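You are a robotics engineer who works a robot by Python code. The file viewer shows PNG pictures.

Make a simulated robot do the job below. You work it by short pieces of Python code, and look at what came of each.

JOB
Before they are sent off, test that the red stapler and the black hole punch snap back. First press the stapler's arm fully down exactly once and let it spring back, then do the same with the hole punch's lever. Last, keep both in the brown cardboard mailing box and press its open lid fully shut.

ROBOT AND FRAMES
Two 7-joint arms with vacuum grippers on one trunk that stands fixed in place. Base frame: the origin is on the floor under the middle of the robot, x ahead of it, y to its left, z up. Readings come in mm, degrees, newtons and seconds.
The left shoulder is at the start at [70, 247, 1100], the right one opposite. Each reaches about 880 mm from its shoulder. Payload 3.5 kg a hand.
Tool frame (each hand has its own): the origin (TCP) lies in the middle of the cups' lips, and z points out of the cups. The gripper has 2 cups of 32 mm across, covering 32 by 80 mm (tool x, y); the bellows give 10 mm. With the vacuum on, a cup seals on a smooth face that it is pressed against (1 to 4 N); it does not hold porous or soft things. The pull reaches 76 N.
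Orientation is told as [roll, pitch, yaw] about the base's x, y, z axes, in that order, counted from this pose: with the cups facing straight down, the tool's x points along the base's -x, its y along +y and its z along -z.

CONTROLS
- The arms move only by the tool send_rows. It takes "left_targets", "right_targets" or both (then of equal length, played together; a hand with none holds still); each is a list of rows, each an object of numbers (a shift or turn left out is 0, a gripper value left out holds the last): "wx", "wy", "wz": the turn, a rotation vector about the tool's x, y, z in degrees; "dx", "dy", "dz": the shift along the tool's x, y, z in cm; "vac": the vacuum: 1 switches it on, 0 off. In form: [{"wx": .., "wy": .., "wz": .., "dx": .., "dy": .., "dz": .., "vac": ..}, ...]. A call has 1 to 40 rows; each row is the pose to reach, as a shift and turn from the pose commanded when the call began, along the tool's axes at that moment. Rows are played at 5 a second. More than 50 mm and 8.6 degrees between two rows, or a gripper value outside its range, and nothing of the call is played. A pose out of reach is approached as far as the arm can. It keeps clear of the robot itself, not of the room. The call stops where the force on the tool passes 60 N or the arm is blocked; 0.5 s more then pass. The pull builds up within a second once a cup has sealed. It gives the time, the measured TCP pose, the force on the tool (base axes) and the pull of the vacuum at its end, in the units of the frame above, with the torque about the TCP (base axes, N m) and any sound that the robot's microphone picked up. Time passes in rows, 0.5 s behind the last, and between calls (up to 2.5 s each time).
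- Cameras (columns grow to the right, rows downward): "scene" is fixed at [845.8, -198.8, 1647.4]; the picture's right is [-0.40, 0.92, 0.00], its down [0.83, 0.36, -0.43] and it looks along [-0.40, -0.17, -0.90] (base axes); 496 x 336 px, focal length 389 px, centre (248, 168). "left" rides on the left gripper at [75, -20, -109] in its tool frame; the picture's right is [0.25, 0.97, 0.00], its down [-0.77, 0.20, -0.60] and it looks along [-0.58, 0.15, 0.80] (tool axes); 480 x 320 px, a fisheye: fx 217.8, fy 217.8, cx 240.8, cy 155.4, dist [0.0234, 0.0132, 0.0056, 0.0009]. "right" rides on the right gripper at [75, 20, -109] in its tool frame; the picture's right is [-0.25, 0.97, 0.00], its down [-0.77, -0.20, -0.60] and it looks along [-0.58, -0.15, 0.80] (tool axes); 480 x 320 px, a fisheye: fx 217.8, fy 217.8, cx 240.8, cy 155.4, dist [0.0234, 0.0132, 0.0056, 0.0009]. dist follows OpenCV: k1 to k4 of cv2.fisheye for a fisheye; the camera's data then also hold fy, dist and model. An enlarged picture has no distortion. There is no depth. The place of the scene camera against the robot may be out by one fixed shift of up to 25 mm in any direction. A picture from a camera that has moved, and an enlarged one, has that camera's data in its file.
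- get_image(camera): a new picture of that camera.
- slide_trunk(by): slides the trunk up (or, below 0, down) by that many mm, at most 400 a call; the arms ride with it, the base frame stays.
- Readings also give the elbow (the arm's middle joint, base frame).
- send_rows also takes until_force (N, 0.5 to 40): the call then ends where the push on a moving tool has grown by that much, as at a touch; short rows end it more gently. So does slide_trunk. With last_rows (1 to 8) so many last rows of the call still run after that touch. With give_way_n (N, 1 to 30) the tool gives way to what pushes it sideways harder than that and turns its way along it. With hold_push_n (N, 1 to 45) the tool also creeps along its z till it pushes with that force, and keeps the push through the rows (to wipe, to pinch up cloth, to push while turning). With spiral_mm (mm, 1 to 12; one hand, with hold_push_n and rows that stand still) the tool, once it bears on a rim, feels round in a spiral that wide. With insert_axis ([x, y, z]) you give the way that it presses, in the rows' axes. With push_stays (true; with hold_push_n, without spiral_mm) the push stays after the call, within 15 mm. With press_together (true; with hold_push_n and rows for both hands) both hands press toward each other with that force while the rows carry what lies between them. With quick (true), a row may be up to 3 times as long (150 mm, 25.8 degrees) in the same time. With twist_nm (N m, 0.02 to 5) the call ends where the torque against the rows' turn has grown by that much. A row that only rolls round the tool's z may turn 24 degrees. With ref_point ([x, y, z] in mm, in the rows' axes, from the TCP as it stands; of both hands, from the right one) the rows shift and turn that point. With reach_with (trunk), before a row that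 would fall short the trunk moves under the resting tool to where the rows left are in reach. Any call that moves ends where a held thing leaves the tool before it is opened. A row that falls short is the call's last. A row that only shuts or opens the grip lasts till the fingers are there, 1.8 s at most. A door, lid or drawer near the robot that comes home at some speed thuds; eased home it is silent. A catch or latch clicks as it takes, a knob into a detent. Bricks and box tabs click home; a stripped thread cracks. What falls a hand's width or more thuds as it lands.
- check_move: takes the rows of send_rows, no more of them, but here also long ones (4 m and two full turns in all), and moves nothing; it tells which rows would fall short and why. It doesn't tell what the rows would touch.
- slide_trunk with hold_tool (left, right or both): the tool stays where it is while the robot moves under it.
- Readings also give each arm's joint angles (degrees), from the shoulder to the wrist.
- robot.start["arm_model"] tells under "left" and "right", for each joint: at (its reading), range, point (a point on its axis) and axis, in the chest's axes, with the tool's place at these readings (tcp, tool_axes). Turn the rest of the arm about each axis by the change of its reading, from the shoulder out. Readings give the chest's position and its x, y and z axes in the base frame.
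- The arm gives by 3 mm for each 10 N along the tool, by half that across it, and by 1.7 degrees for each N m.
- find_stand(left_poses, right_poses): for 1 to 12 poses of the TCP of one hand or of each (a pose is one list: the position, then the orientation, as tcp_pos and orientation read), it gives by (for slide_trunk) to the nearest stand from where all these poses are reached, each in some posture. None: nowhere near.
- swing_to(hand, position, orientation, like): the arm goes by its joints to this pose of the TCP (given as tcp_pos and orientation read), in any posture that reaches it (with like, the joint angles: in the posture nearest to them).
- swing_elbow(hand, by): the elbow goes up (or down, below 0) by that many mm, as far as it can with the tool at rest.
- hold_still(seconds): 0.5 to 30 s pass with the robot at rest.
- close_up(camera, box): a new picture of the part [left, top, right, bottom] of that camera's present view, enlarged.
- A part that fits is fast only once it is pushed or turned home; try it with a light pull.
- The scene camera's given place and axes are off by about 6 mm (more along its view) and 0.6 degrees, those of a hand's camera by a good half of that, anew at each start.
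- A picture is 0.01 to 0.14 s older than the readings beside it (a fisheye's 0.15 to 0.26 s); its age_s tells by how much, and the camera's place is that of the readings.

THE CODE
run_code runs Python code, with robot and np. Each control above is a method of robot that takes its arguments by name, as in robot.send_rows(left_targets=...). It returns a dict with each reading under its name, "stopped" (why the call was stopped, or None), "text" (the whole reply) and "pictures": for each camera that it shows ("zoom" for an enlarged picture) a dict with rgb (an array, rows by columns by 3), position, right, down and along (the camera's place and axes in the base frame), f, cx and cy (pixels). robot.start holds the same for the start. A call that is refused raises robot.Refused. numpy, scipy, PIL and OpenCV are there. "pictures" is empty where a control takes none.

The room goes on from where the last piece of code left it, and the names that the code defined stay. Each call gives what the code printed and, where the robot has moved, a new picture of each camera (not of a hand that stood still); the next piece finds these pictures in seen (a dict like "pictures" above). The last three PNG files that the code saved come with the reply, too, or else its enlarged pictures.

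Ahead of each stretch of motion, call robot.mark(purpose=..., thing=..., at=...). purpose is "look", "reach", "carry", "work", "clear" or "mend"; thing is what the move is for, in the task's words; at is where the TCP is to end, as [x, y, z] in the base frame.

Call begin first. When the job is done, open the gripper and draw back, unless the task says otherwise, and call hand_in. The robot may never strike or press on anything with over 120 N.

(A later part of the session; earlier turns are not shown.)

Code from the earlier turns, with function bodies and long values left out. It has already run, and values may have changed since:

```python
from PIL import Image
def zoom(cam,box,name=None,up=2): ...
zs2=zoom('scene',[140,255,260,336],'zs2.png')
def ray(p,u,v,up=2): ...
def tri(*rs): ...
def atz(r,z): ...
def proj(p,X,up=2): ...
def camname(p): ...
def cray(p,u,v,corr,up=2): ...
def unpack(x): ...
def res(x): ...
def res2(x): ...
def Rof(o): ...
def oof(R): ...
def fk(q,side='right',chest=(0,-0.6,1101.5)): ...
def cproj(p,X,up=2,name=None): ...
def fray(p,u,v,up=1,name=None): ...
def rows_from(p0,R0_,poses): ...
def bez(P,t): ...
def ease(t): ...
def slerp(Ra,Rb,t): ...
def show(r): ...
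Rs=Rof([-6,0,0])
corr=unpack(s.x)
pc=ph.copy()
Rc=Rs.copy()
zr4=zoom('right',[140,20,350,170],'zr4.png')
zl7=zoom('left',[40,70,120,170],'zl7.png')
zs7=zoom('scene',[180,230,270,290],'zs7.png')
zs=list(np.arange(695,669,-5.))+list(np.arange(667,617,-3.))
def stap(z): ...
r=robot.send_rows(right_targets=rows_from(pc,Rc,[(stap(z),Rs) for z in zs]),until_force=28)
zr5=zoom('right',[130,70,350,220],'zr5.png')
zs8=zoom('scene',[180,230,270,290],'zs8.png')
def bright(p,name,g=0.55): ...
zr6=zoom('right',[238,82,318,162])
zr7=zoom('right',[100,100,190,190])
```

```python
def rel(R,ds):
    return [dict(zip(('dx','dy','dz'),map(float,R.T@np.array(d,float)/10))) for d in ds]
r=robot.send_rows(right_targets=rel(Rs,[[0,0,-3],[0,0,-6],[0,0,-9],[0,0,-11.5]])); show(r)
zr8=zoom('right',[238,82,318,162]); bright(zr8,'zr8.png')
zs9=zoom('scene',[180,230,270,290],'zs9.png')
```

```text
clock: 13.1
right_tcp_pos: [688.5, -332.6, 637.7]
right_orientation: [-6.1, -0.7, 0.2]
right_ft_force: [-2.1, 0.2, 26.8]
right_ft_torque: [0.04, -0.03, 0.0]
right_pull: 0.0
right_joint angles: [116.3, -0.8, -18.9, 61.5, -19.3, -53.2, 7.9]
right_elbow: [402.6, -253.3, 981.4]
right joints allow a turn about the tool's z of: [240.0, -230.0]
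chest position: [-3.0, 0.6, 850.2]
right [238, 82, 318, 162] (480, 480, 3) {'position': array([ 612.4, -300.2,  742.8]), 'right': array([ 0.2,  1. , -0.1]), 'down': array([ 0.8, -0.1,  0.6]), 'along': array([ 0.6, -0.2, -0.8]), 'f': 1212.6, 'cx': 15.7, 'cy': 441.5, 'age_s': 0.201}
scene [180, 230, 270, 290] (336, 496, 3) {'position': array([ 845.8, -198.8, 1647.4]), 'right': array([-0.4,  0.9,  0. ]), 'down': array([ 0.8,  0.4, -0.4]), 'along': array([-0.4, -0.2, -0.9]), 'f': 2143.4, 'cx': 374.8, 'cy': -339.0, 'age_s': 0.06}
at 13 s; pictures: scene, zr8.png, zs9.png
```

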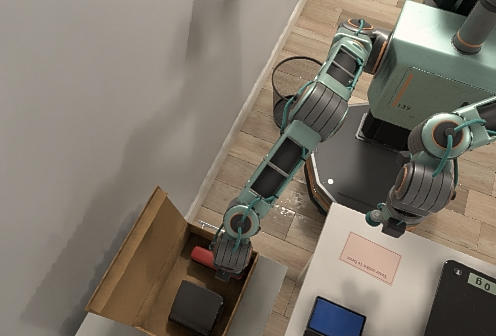

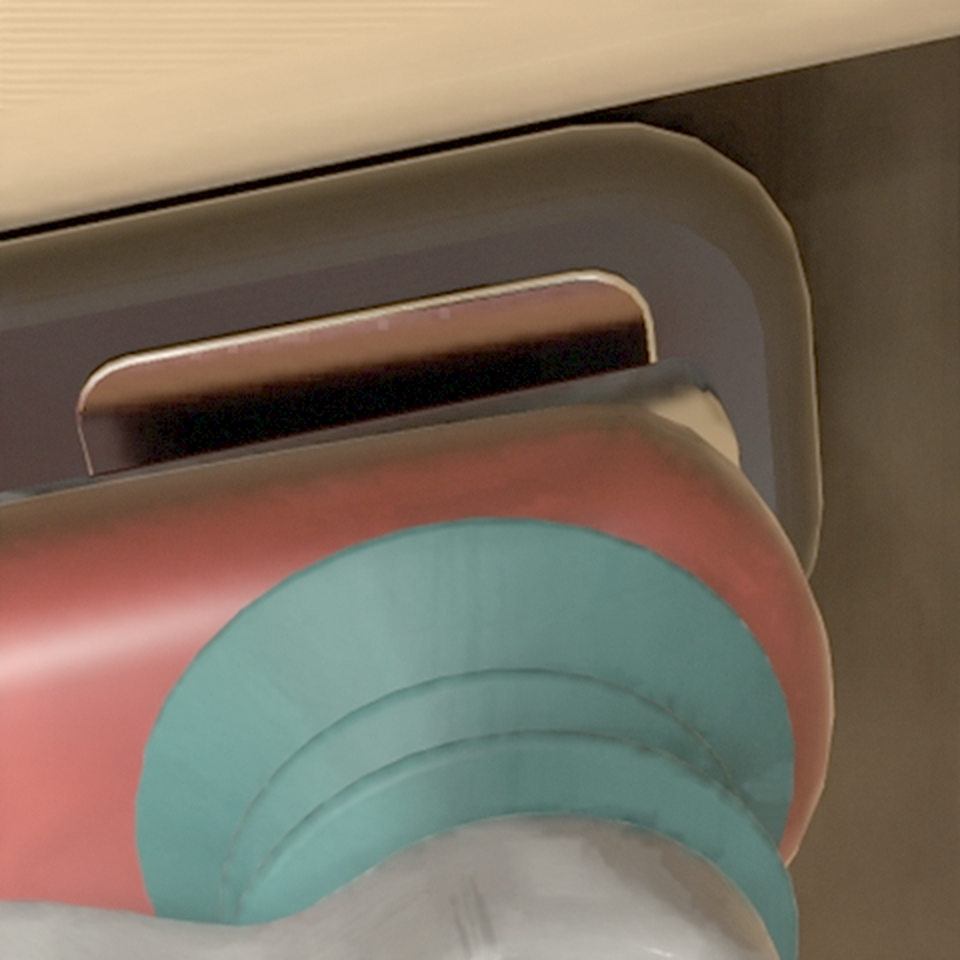

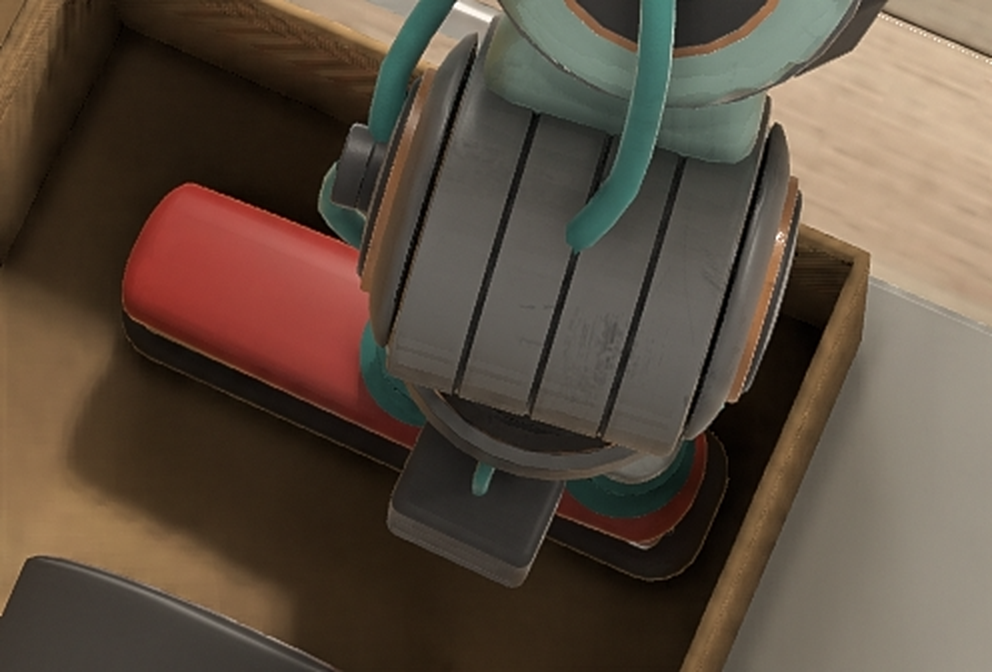

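```python
pc=np.array([688,-333,622.5]); Rc=Rs
Rp=Rof([0,-17,0]); pp=np.array([785,-362,700.])
P=[[688,-333,630],[688,-333.5,641],[688,-334.5,654],[688,-336,669],[690,-337,686],[699,-340,702],[718,-345,712],[742,-351,715],[764,-357,713],[779,-361,707],pp]
T=[0,0,0,0,0.03,0.15,0.35,0.58,0.8,0.94,1]
path=[(p,slerp(Rs,Rp,t)) for p,t in zip(P,T)]
print(robot.check_move(right_targets=rows_from(pc,Rc,path+[([785,-362,670],Rp),([777,-362,630],Rp),([777,-362,605],Rp)]))['text'])
robot.mark(purpose='reach',thing="black hole punch's lever",at=pp.tolist())
r=robot.send_rows(right_targets=rows_from(pc,Rc,path)); show(r)
zr9=zoom('right',[130,60,360,230],'zr9.png')
zl9=zoom('left',[40,80,130,190],'zl9.png')
zs10=zoom('scene',[150,235,280,336],'zs10.png')
```

```text
every row is in reach
clock: 15.8
right_tcp_pos: [784.8, -362.8, 699.7]
right_orientation: [0.1, -16.8, -0.3]
right_ft_force: [-0.4, 0.2, 0.4]
right_ft_torque: [0.02, 0.05, -0.01]
right_pull: 0.0
right_joint angles: [110.9, 9.1, -11.3, 37.3, -19.0, -55.4, 6.3]
right_elbow: [405.8, -307.6, 948.7]
right joints allow a turn about the tool's z of: [220.0, -200.0]
chest position: [0.2, 1.3, 849.8]
right [130, 60, 360, 230] (480, 480, 3) {'position': array([ 682.9, -341.3,  783.2]), 'right': array([0.2, 1. , 0.1]), 'down': array([ 0.6, -0.2,  0.8]), 'along': array([ 0.8, -0.2, -0.6]), 'f': 388.3, 'cx': 229.3, 'cy': 263.8, 'age_s': 0.223}
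left [40, 80, 130, 190] (480, 480, 3) {'position': array([452.3, -68.5, 988.1]), 'right': array([-0.3,  1. ,  0. ]), 'down': array([0.8, 0.2, 0.6]), 'along': array([ 0.6,  0.2, -0.8]), 'f': 636.1, 'cx': 832.5, 'cy': 327.3, 'age_s': 0.184}
scene [150, 235, 280, 336] (336, 496, 3) {'position': array([ 845.8, -198.8, 1647.4]), 'right': array([-0.4,  0.9,  0. ]), 'down': array([ 0.8,  0.4, -0.4]), 'along': array([-0.4, -0.2, -0.9]), 'f': 1293.9, 'cx': 357.8, 'cy': -222.9, 'age_s': 0.116}
at 16 s; pictures: scene, right, zr9.png, zl9.png, zs10.png
```

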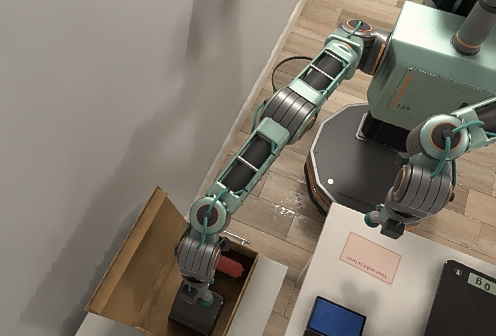

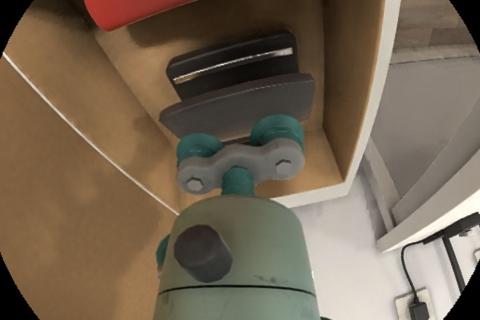

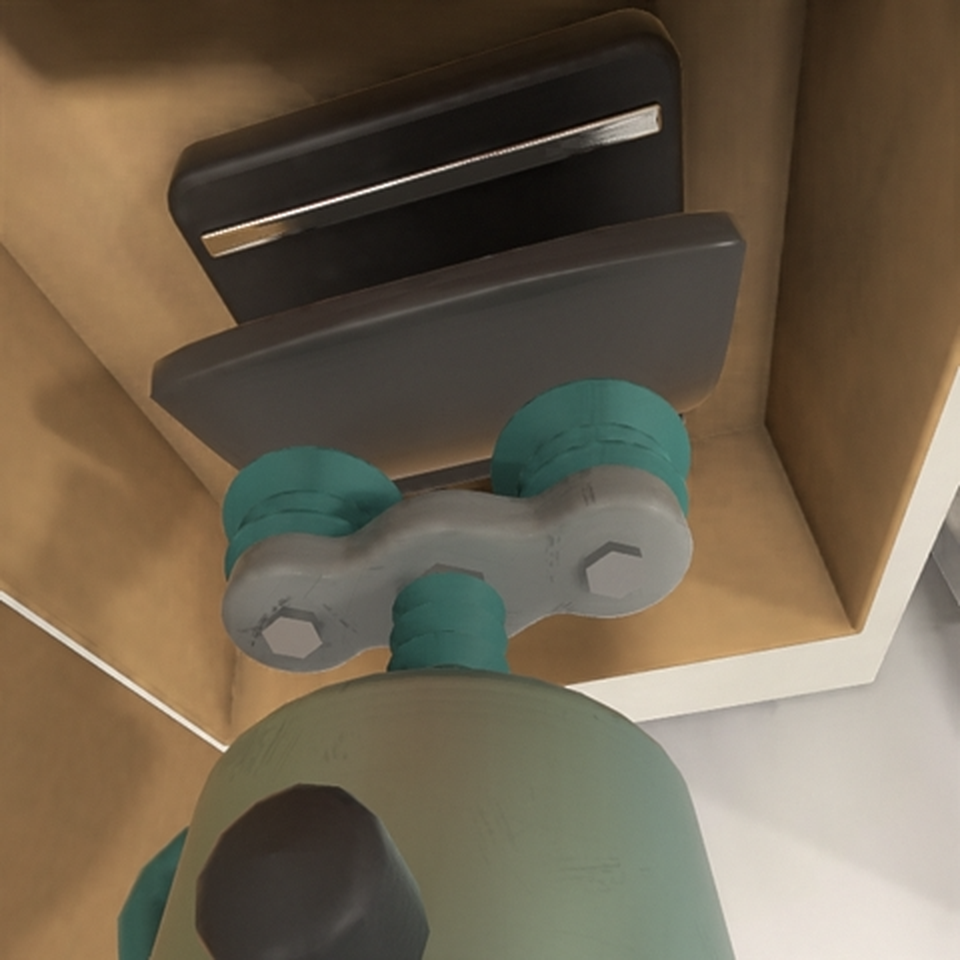

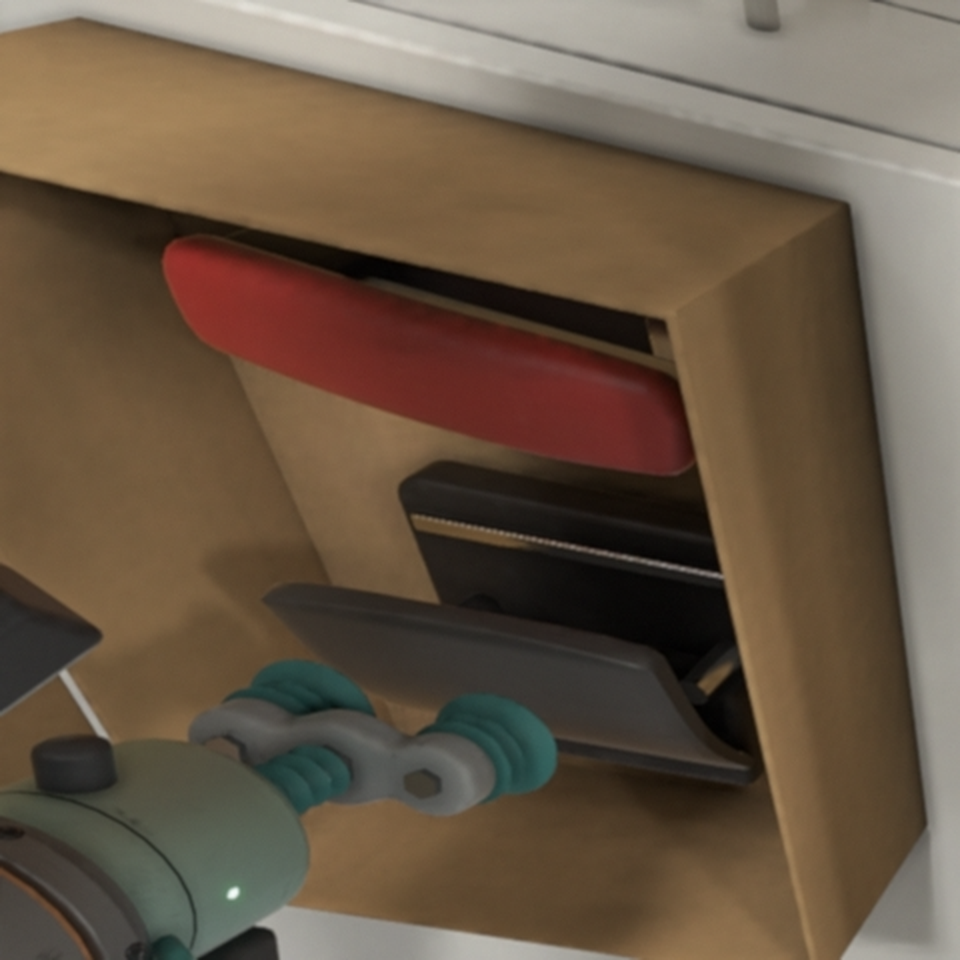

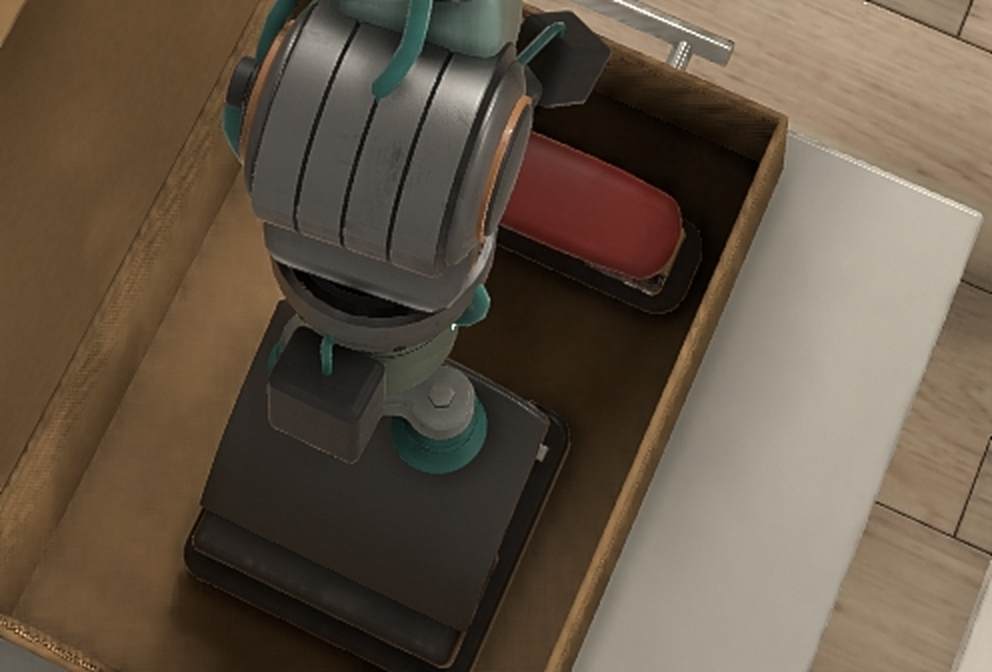

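```python
print('lever L',tri(cray(zr9,744,243,corr),cray(zs2,686,362,corr),cray(zl9,653,668,corr)))
print('lever R',tri(cray(zr9,153,397,corr),cray(zs2,352,211,corr),cray(zl9,265,600,corr)))
print('guide L',tri(cray(zr9,659,118,corr),cray(zs2,682,399,corr)))
print('lever front mid',atz(cray(zr9,440,292,corr),679),atz(cray(zs2,525,272,corr),679))
print('base front',atz(cray(zr9,420,68,corr),609))
print('stapler before/after',atz(cray(zl7,735,608,corr),660),atz(cray(zl9,668,474,corr),660))
```

```text
lever L (array([ 766.9, -309.1,  679. ]), [0.4, 0.3, 0.3])
lever R (array([ 767.9, -414.3,  678.7]), [1.8, 1.5, 0.3])
guide L (array([ 772.2, -311.2,  628.3]), [0.5, 0.5])
lever front mid [ 761.6 -357.   679. ] [ 762.9 -362.2  679. ]
base front [ 757.7 -355.9  609. ]
stapler before/after [ 705.9 -303.7  660. ] [ 706.1 -304.1  660. ]
at 16 s; pictures: none, as the robot has not moved
```

```python
pc=np.array([785,-362.5,700.]); Rc=Rp
robot.mark(purpose='work',thing="black hole punch's lever",at=[777,-362,635])
zs=[695,690,685]+list(np.arange(682,597,-3.))
def pun(z): return [np.interp(z,[622,638,654,668,682,700],[776.5,778,781.5,785,784,785]),-362,z]
r=robot.send_rows(right_targets=rows_from(pc,Rc,[(pun(z),Rp) for z in zs]),until_force=35); show(r)
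zr10=zoom('right',[120,60,370,240],'zr10.png')
zl10=zoom('left',[40,80,130,190],'zl10.png')
zs11=zoom('scene',[150,235,280,336],'zs11.png')
```

```text
clock: 21.2
right_tcp_pos: [780.4, -363.3, 650.9]
right_orientation: [0.0, -16.8, -0.2]
right_ft_force: [3.4, -0.2, 8.7]
right_ft_torque: [0.0, 0.22, -0.02]
right_pull: 0.1
right_joint angles: [108.0, 8.6, -12.0, 40.3, -18.5, -49.6, 5.6]
right_elbow: [415.7, -307.5, 932.1]
right joints allow a turn about the tool's z of: [230.0, -210.0]
chest position: [-0.5, 1.6, 849.9]
heard: thud
stopped in row 25 (right hand): the force on the tool changed by as much as was asked; the commanded pose now lies on the row's line, as far along as the tool got
right [120, 60, 370, 240] (480, 480, 3) {'position': array([ 677.3, -340.5,  732.6]), 'right': array([0.2, 1. , 0.1]), 'down': array([ 0.6, -0.2,  0.8]), 'along': array([ 0.8, -0.2, -0.6]), 'f': 350.7, 'cx': 229.8, 'cy': 251.5, 'age_s': 0.215}
left [40, 80, 130, 190] (480, 480, 3) {'position': array([451.6, -67.9, 988.6]), 'right': array([-0.3,  1. , -0. ]), 'down': array([0.8, 0.2, 0.6]), 'along': array([ 0.6,  0.2, -0.8]), 'f': 636.1, 'cx': 832.5, 'cy': 327.3, 'age_s': 0.176}
scene [150, 235, 280, 336] (336, 496, 3) {'position': array([ 845.8, -198.8, 1647.4]), 'right': array([-0.4,  0.9,  0. ]), 'down': array([ 0.8,  0.4, -0.4]), 'along': array([-0.4, -0.2, -0.9]), 'f': 1293.9, 'cx': 357.8, 'cy': -222.9, 'age_s': 0.074}
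at 21 s; pictures: scene, right, zr10.png, zl10.png, zs11.png
```

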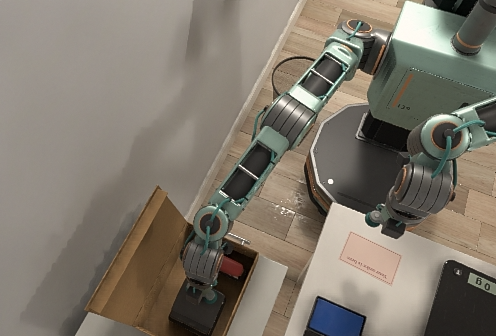

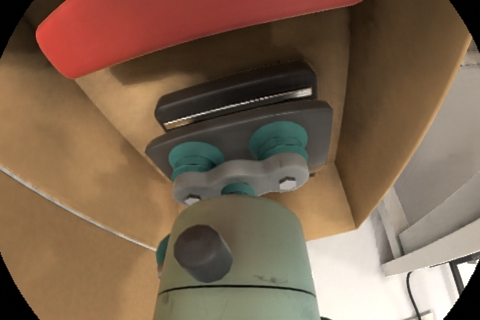

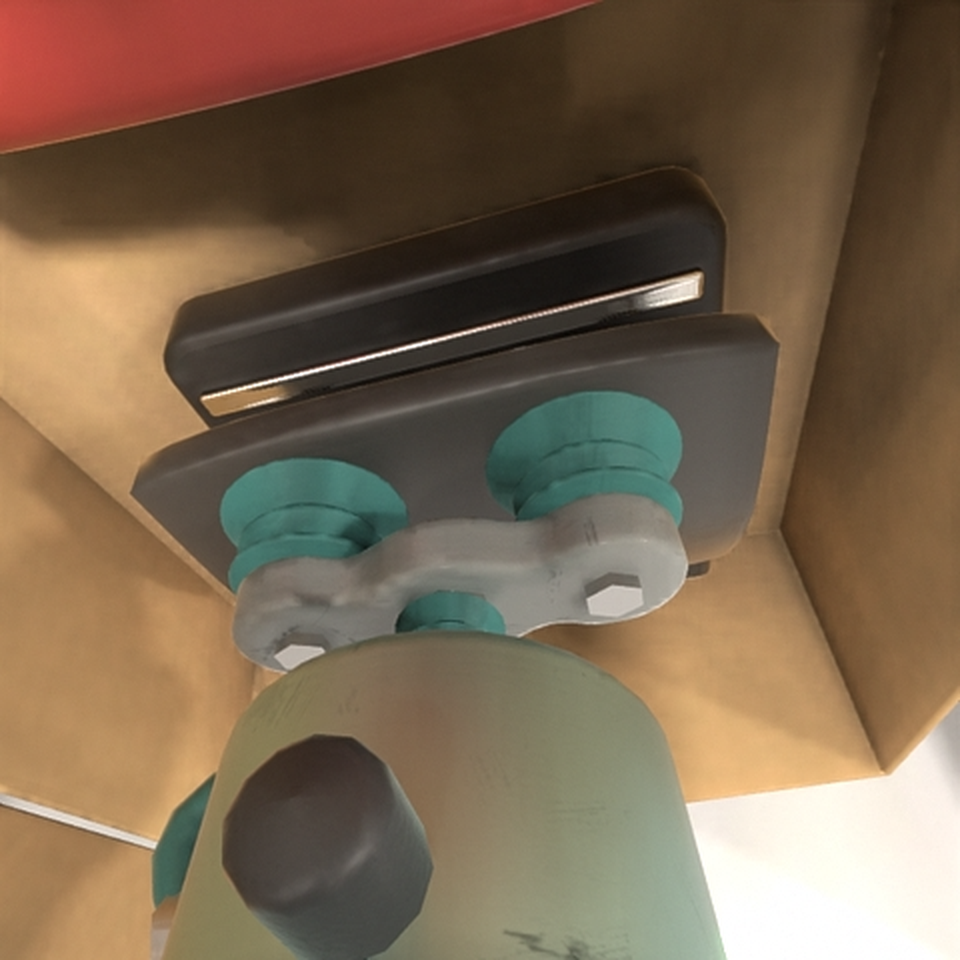

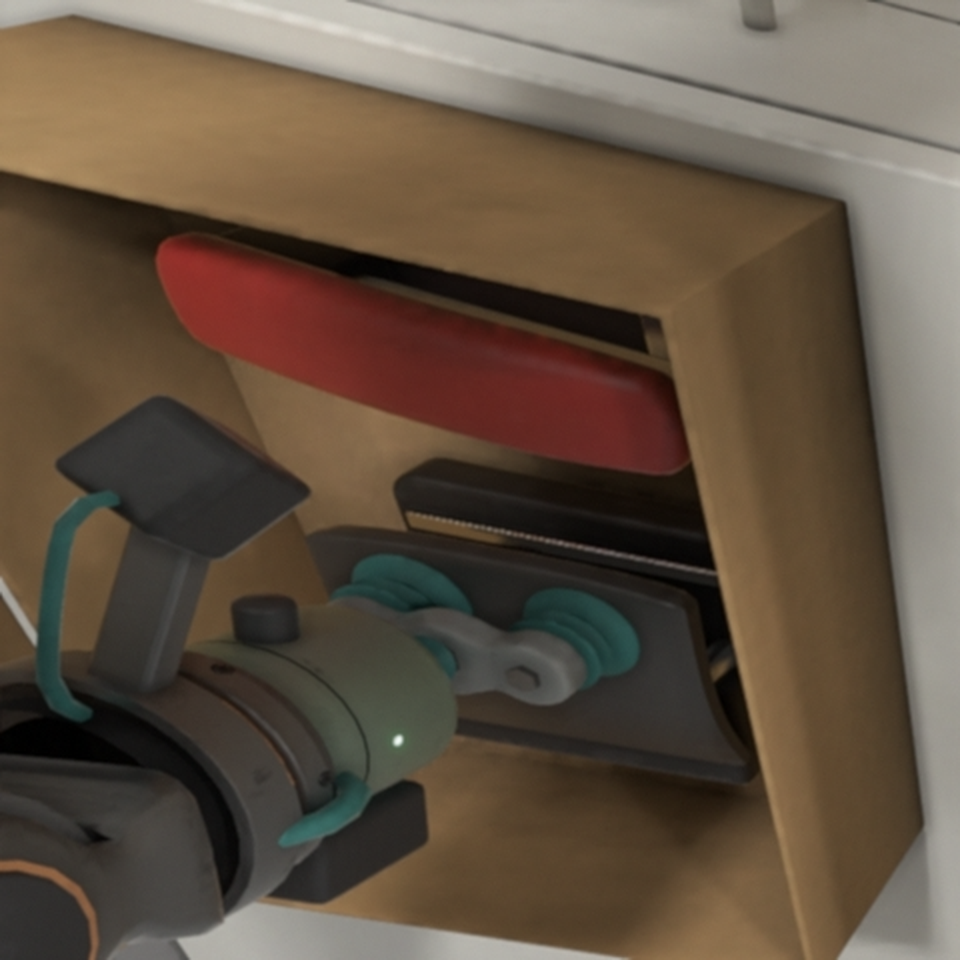

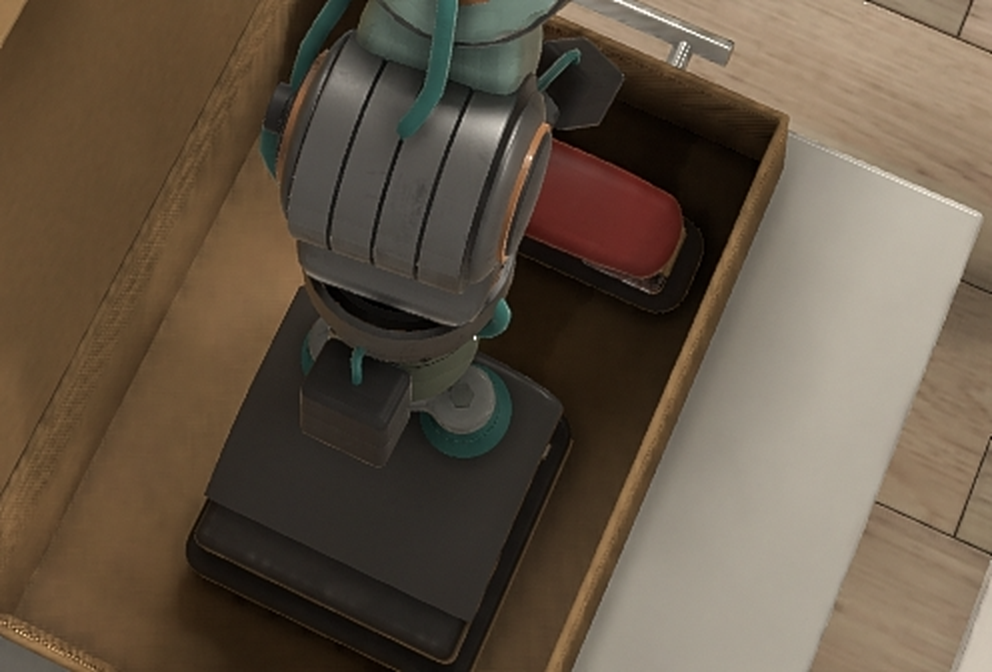

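```python
print('lever L now',tri(cray(zr10,778,344,corr),cray(zs11,563,406,corr),cray(zl10,686,603,corr)))
print('guide L now',tri(cray(zr10,701,285,corr),cray(zs11,547,452,corr)))
zs12=zoom('scene',[75,175,215,325],'zs12.png')
zl11=zoom('left',[0,70,70,250],'zl11.png')
pc=np.array([780,-362.5,645.]); Rc=Rp
for pitch,xl in ((-20,690),(-25,690),(-30,690),(-30,700),(-35,710)):
    Rl=Rof([0,pitch,0])
    test=[([784,-362,690],Rp),([740,-380,820],Rl),([xl,-430,915],Rl),([xl,-520,925],Rl),([xl,-560,905],Rl),([xl,-558,865],Rl)]
    w=np.array([xl,-560,905])-190*Rl[:,2]
    print(pitch,xl,np.linalg.norm(w-[70,-246,850]),robot.check_move(right_targets=rows_from(pc,Rc,test))['text'])
```

```text
lever L now (array([ 757.2, -309.3,  659.3]), [1.1, 0.9, 0.9])
guide L now (array([ 771.6, -310.7,  625.9]), [1.0, 1.0])
scene [75, 175, 215, 325] (336, 496, 3) {'position': array([ 845.8, -198.8, 1647.4]), 'right': array([-0.4,  0.9,  0. ]), 'down': array([ 0.8,  0.4, -0.4]), 'along': array([-0.4, -0.2, -0.9]), 'f': 871.2, 'cx': 478.7, 'cy': -15.7, 'age_s': 0.074}
left [0, 70, 70, 250] (480, 480, 3) {'position': array([451.6, -67.9, 988.6]), 'right': array([-0.3,  1. , -0. ]), 'down': array([0.8, 0.2, 0.6]), 'along': array([ 0.6,  0.2, -0.8]), 'f': 338.7, 'cx': 726.1, 'cy': 225.6, 'age_s': 0.176}
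-20 690 679.1028125452713 every row is in reach
-25 690 664.4501262570105 every row is in reach
-30 690 649.9391747995306 every row is in reach
-30 700 658.0432591700145 every row is in reach
-35 710 651.879964721317 every row is in reach
at 21 s; pictures: scene, zs12.png, zl11.png
```

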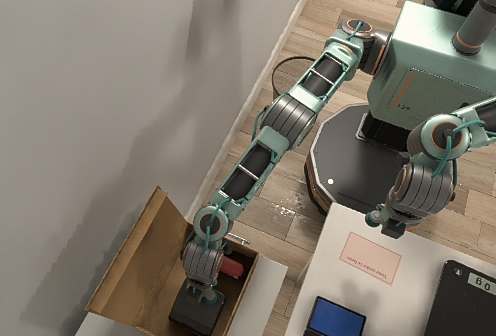

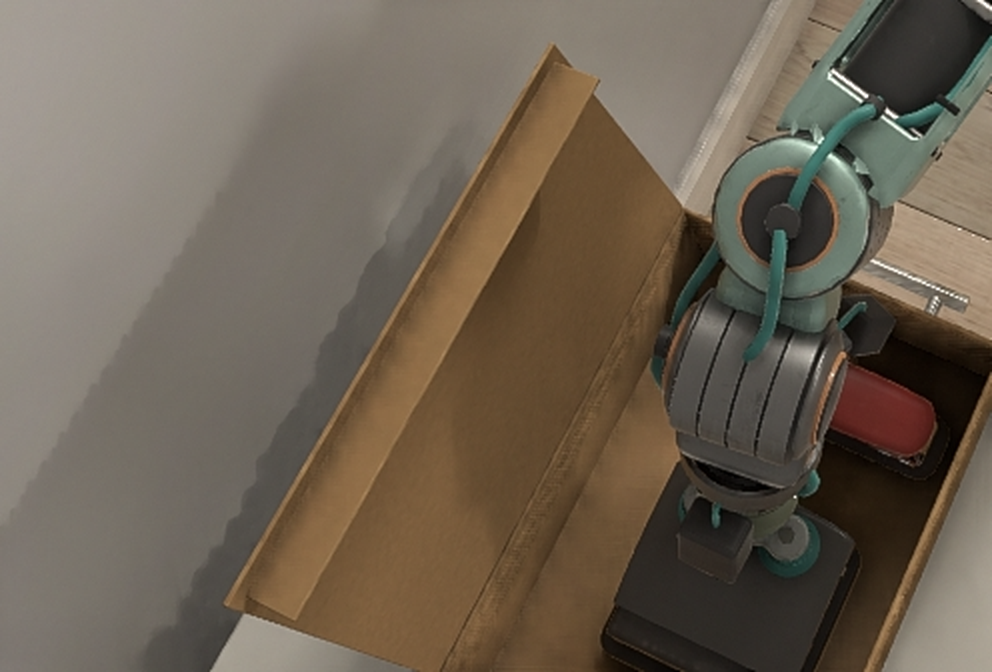

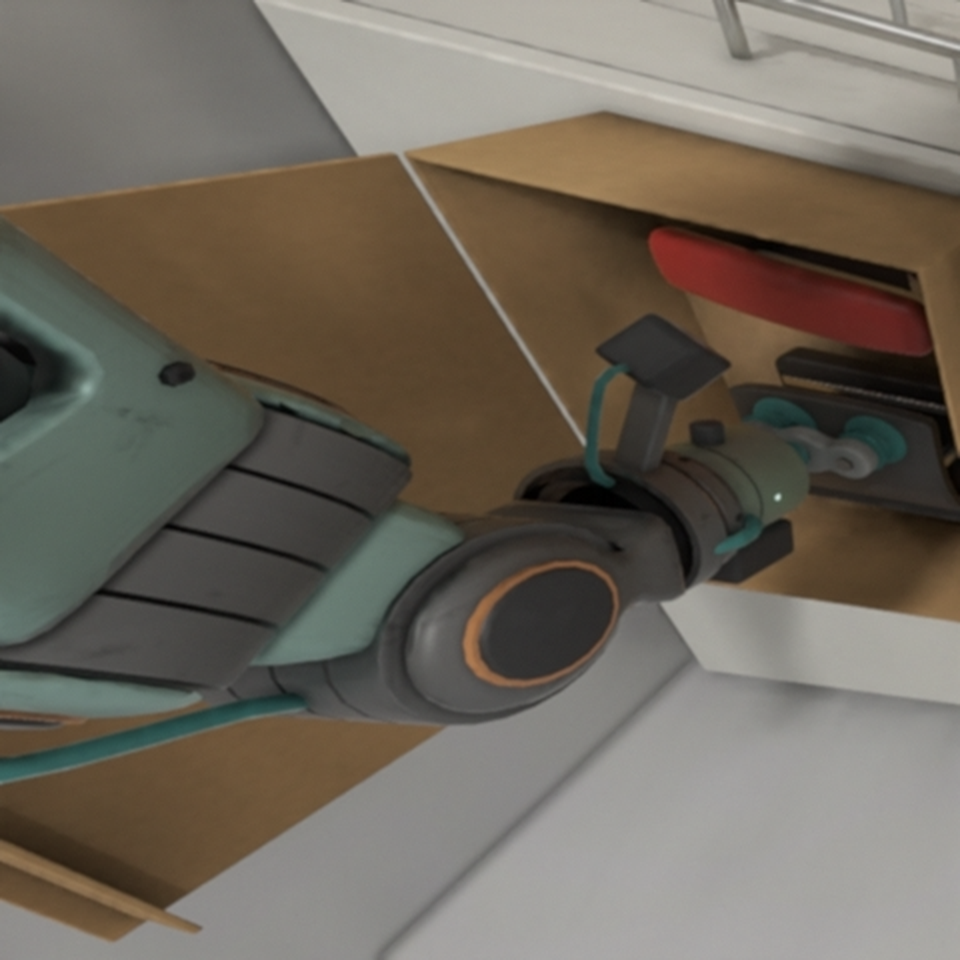

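```python
Rl=Rof([0,-30,0]); pl=np.array([700,-560,868.])
P=[[781,-362.5,653],[783,-362.5,665],[784,-362.5,680],[783,-362.5,700],[778,-363,729],[769,-365,765],[757,-369,804],[744,-377,843],[731,-392,879],[719,-417,907],[709,-450,922],[703,-486,926],[700,-520,923],[700,-545,912],[700,-557,895],[700,-560,879],pl]
T=np.interp(np.arange(len(P)),[0,3,11,16],[0,0,1,1])
path=[(p,slerp(Rp,Rl,t)) for p,t in zip(P,T)]
rows=rows_from(pc,Rc,path)
c=robot.check_move(right_targets=rows)['text']; print(c)
if 'every row' in c:
    robot.mark(purpose='reach',thing="open lid of the brown cardboard mailing box",at=pl.tolist())
    r=robot.send_rows(right_targets=rows); show(r)
    zs13=zoom('scene',[70,130,290,336],'zs13.png')
    zl12=zoom('left',[40,80,130,190],'zl12.png')
    zr11=zoom('right',[160,40,400,260],'zr11.png')
```

```text
every row is in reach
clock: 25.2
right_tcp_pos: [700.0, -559.4, 866.7]
right_orientation: [0.4, -30.1, -0.1]
right_ft_force: [0.4, -0.9, 0.3]
right_ft_torque: [0.02, 0.02, -0.01]
right_pull: 0.1
right_joint angles: [135.5, 25.0, -23.2, 50.4, -26.4, -51.0, -8.7]
right_elbow: [312.5, -410.3, 1058.3]
right joints allow a turn about the tool's z of: [260.0, -210.0]
chest position: [-1.4, -0.9, 850.5]
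scene [70, 130, 290, 336] (336, 496, 3) {'position': array([ 845.8, -198.8, 1647.4]), 'right': array([-0.4,  0.9,  0. ]), 'down': array([ 0.8,  0.4, -0.4]), 'along': array([-0.4, -0.2, -0.9]), 'f': 634.4, 'cx': 358.9, 'cy': 62.0, 'age_s': 0.069}
left [40, 80, 130, 190] (480, 480, 3) {'position': array([452.8, -68.6, 986.8]), 'right': array([-0.3,  1. , -0. ]), 'down': array([0.8, 0.2, 0.6]), 'along': array([ 0.6,  0.2, -0.8]), 'f': 636.1, 'cx': 832.5, 'cy': 327.3, 'age_s': 0.171}
right [160, 40, 400, 260] (480, 480, 3) {'position': array([ 580.4, -539.8,  923.1]), 'right': array([0.2, 1. , 0.1]), 'down': array([ 0.4, -0.2,  0.9]), 'along': array([ 0.9, -0.2, -0.4]), 'f': 342.8, 'cx': 145.9, 'cy': 253.2, 'age_s': 0.21}
at 25 s; pictures: scene, right, zs13.png, zl12.png, zr11.png
```

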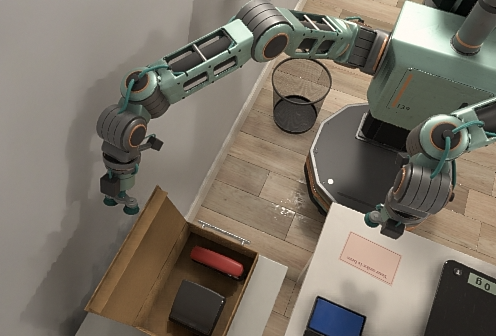

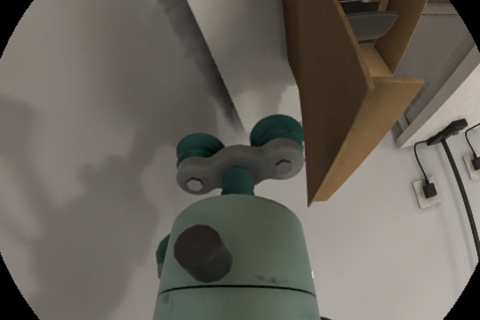

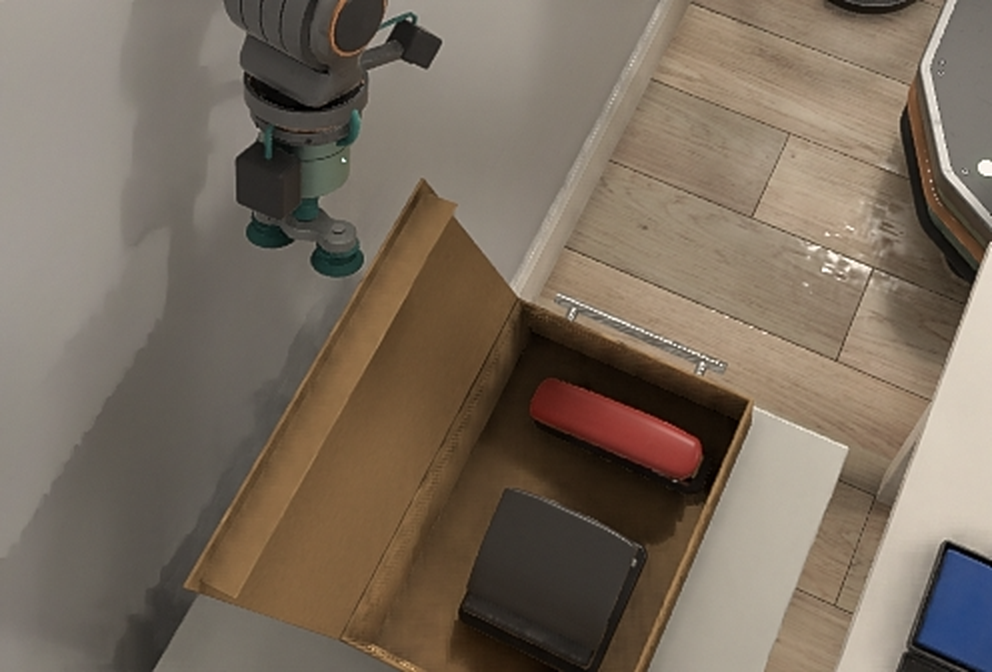

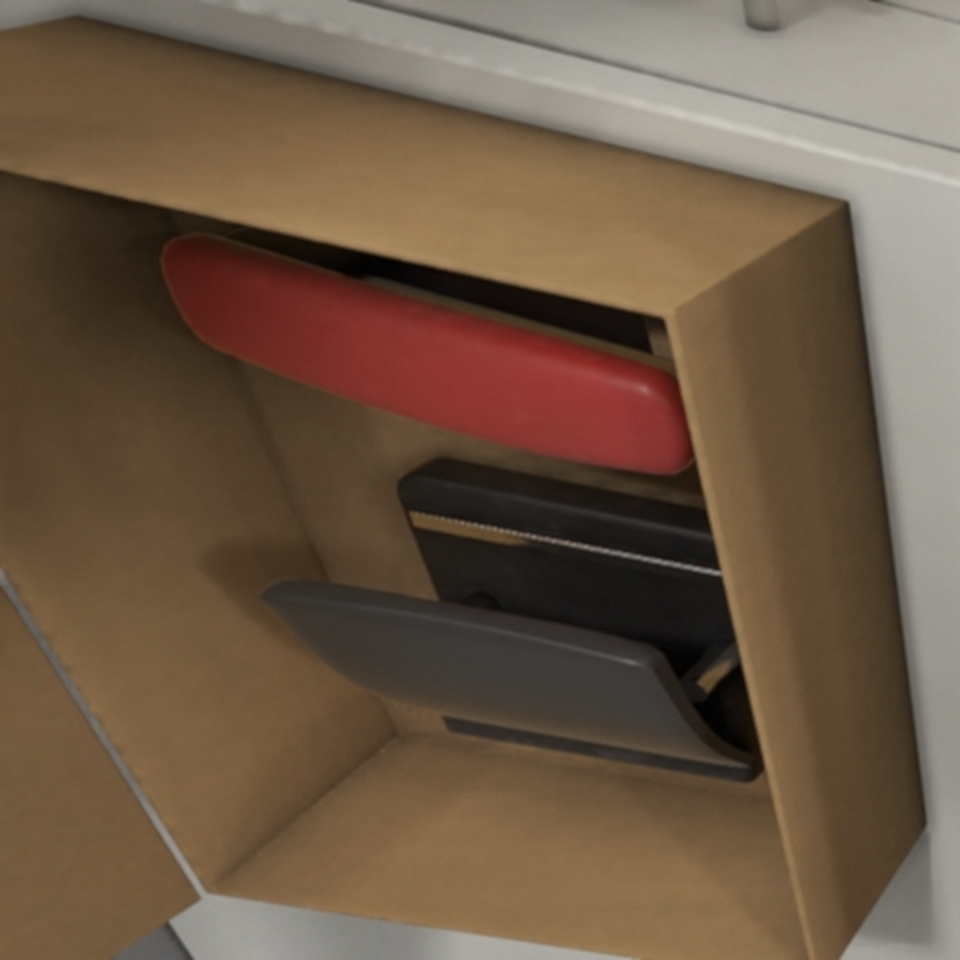

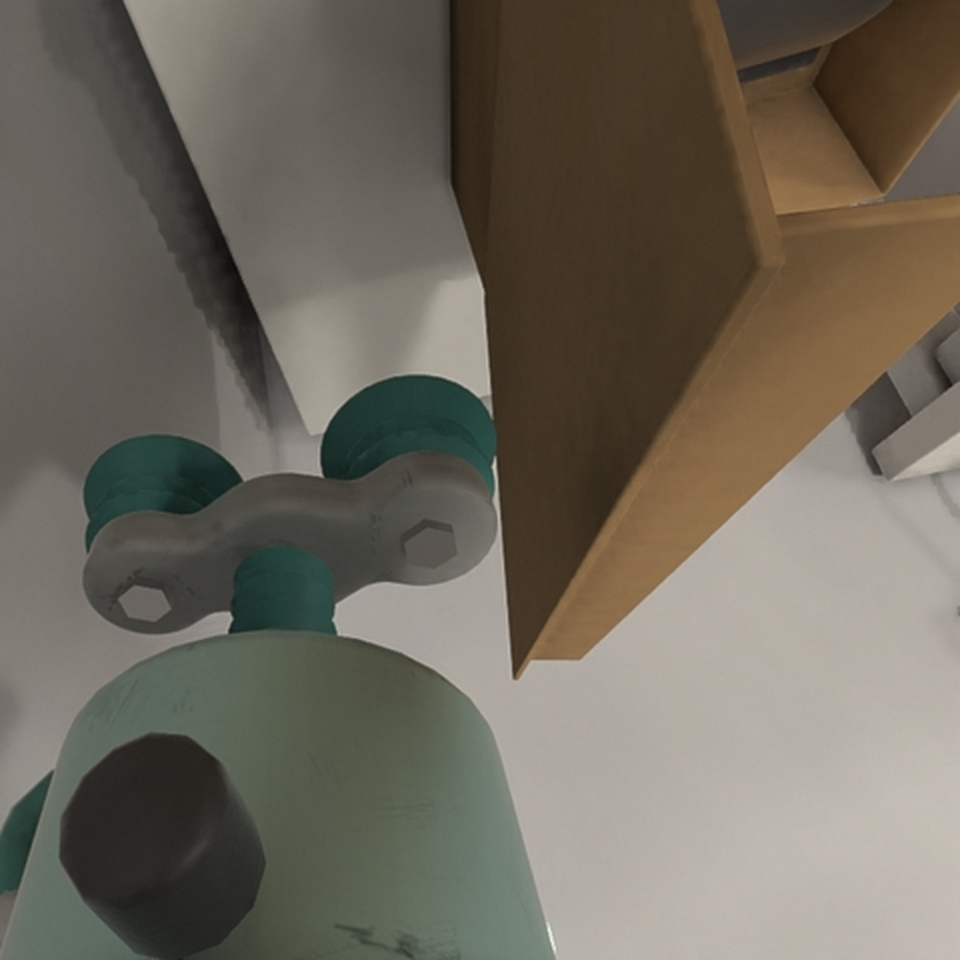

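```python
pc=np.array([700,-559.5,867.]); Rc=Rl
H=np.array([-470,691.]); rr=183
def lidpose(a,x=700):
    t=np.radians(a)
    return np.array([x,H[0]+rr*np.cos(t)-40,H[1]+rr*np.sin(t)]), Rof([0,np.interp(a,[12,106],[0,-30]),0])
path=[lidpose(a) for a in np.linspace(104.4,70,24)]
robot.mark(purpose='work',thing="open lid of the brown cardboard mailing box",at=path[-1][0].round().tolist())
r=robot.send_rows(right_targets=rows_from(pc,Rc,path),until_force=5); show(r)
zs14=zoom('scene',[70,130,290,336],'zs14.png')
zl13=zoom('left',[0,60,135,250],'zl13.png')
```

```text
clock: 30.5
right_tcp_pos: [700.4, -447.6, 863.2]
right_orientation: [0.0, -18.6, -0.3]
right_ft_force: [-0.2, -0.2, 0.3]
right_ft_torque: [0.03, 0.01, -0.02]
right_pull: 0.0
right_joint angles: [136.6, 13.6, -20.0, 56.6, -22.5, -59.0, -1.4]
right_elbow: [326.6, -340.5, 1081.8]
right joints allow a turn about the tool's z of: [260.0, -220.0]
chest position: [-1.3, -1.0, 850.5]
scene [70, 130, 290, 336] (336, 496, 3) {'position': array([ 845.8, -198.8, 1647.4]), 'right': array([-0.4,  0.9,  0. ]), 'down': array([ 0.8,  0.4, -0.4]), 'along': array([-0.4, -0.2, -0.9]), 'f': 634.4, 'cx': 358.9, 'cy': 62.0, 'age_s': 0.114}
left [0, 60, 135, 250] (480, 480, 3) {'position': array([452.9, -68.7, 986.7]), 'right': array([-0.3,  1. ,  0. ]), 'down': array([0.8, 0.2, 0.6]), 'along': array([ 0.6,  0.2, -0.8]), 'f': 318.2, 'cx': 627.6, 'cy': 241.0, 'age_s': 0.182}
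at 30 s; pictures: scene, right, zs14.png, zl13.png
```

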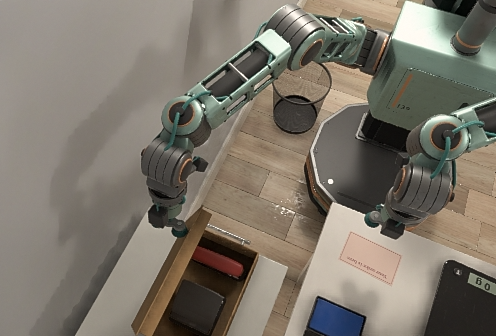

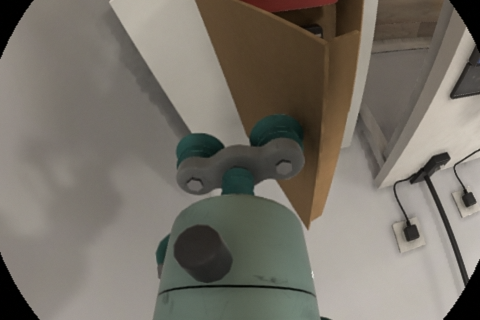

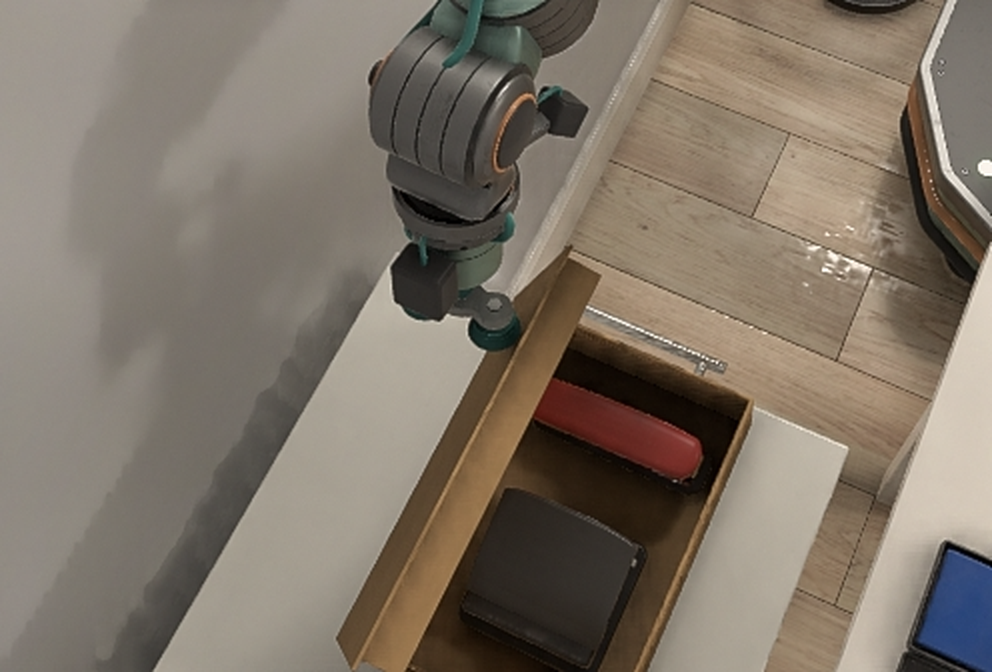

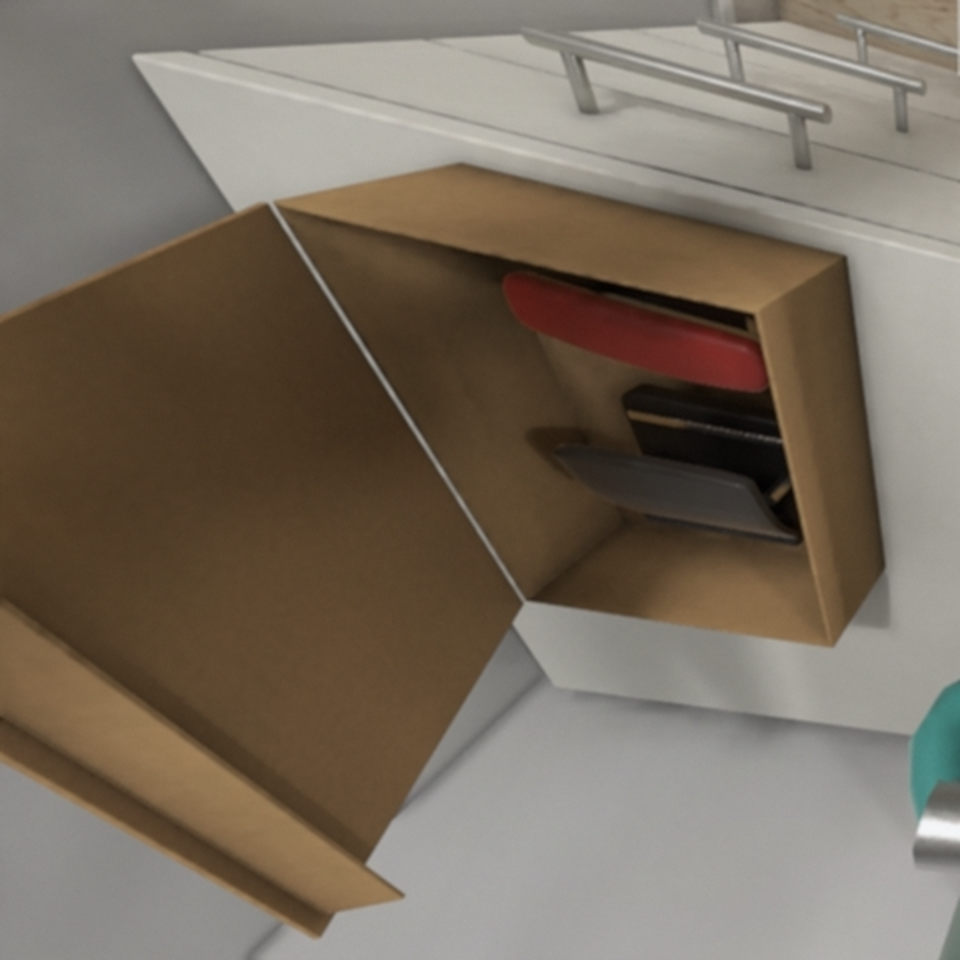

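```python
pc,Rc=path[-1]
A=[67.5,64,60,55.5,51,46.5,42,37.5,33,28.5,24,20,16.5,13.5,11]
path=[lidpose(a,np.interp(a,[11,70],[720,700])) for a in A]
robot.mark(purpose='work',thing="lid of the brown cardboard mailing box",at=[720,-327,683])
r=robot.send_rows(right_targets=rows_from(pc,Rc,path)); show(r)
pc,Rc=path[-1]
if r['stopped'] is None and np.linalg.norm(r['right_ft_force'])<6:
    path=[([720,np.interp(z,[691,708,726],[-327,-327.8,-330.4]),z],Rc) for z in np.arange(722,655,-3.5)]
    r=robot.send_rows(right_targets=rows_from(pc,Rc,path),until_force=20); show(r)
zs15=zoom('scene',[120,200,290,336],'zs15.png')
zl14=zoom('left',[10,65,135,215],'zl14.png')
zr12=zoom('right',[60,10,380,250],'zr12.png')
```

```text
clock: 33.9
right_tcp_pos: [719.7, -330.2, 724.6]
right_orientation: [0.0, 0.1, -0.4]
right_ft_force: [0.0, 0.7, 0.2]
right_ft_torque: [-0.02, 0.01, -0.02]
right_pull: 0.0
right_joint angles: [117.9, 6.2, -9.2, 45.9, -16.4, -71.2, 6.1]
right_elbow: [397.4, -289.2, 987.9]
right joints allow a turn about the tool's z of: [230.0, -220.0]
chest position: [-1.3, -0.8, 850.5]
clock: 38.1
right_tcp_pos: [721.6, -328.1, 677.5]
right_orientation: [-0.1, -0.2, -0.2]
right_ft_force: [-0.9, 0.0, 5.5]
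right_ft_torque: [0.01, 0.03, 0.02]
right_pull: 0.1
right_joint angles: [114.2, 5.8, -9.5, 46.8, -15.8, -66.5, 5.8]
right_elbow: [403.5, -288.8, 967.8]
right joints allow a turn about the tool's z of: [230.0, -220.0]
chest position: [-1.9, -0.6, 850.3]
heard: click
stopped in row 19 (right hand): the force on the tool changed by as much as was asked; the commanded pose now lies on the row's line, as far along as the tool got
scene [120, 200, 290, 336] (336, 496, 3) {'position': array([ 845.8, -198.8, 1647.4]), 'right': array([-0.4,  0.9,  0. ]), 'down': array([ 0.8,  0.4, -0.4]), 'along': array([-0.4, -0.2, -0.9]), 'f': 960.9, 'cx': 354.2, 'cy': -79.1, 'age_s': 0.087}
left [10, 65, 135, 215] (480, 480, 3) {'position': array([452.2, -67.3, 988.1]), 'right': array([-0.3,  1. , -0. ]), 'down': array([0.8, 0.2, 0.6]), 'along': array([ 0.6,  0.2, -0.8]), 'f': 396.8, 'cx': 688.0, 'cy': 289.5, 'age_s': 0.155}
right [60, 10, 380, 250] (480, 480, 3) {'position': array([ 646.6, -306.6,  788.4]), 'right': array([ 0.3,  1. , -0. ]), 'down': array([ 0.8, -0.2,  0.6]), 'along': array([ 0.6, -0.2, -0.8]), 'f': 225.4, 'cx': 284.8, 'cy': 287.5, 'age_s': 0.228}
at 38 s; pictures: scene, right, zs15.png, zl14.png, zr12.png
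```

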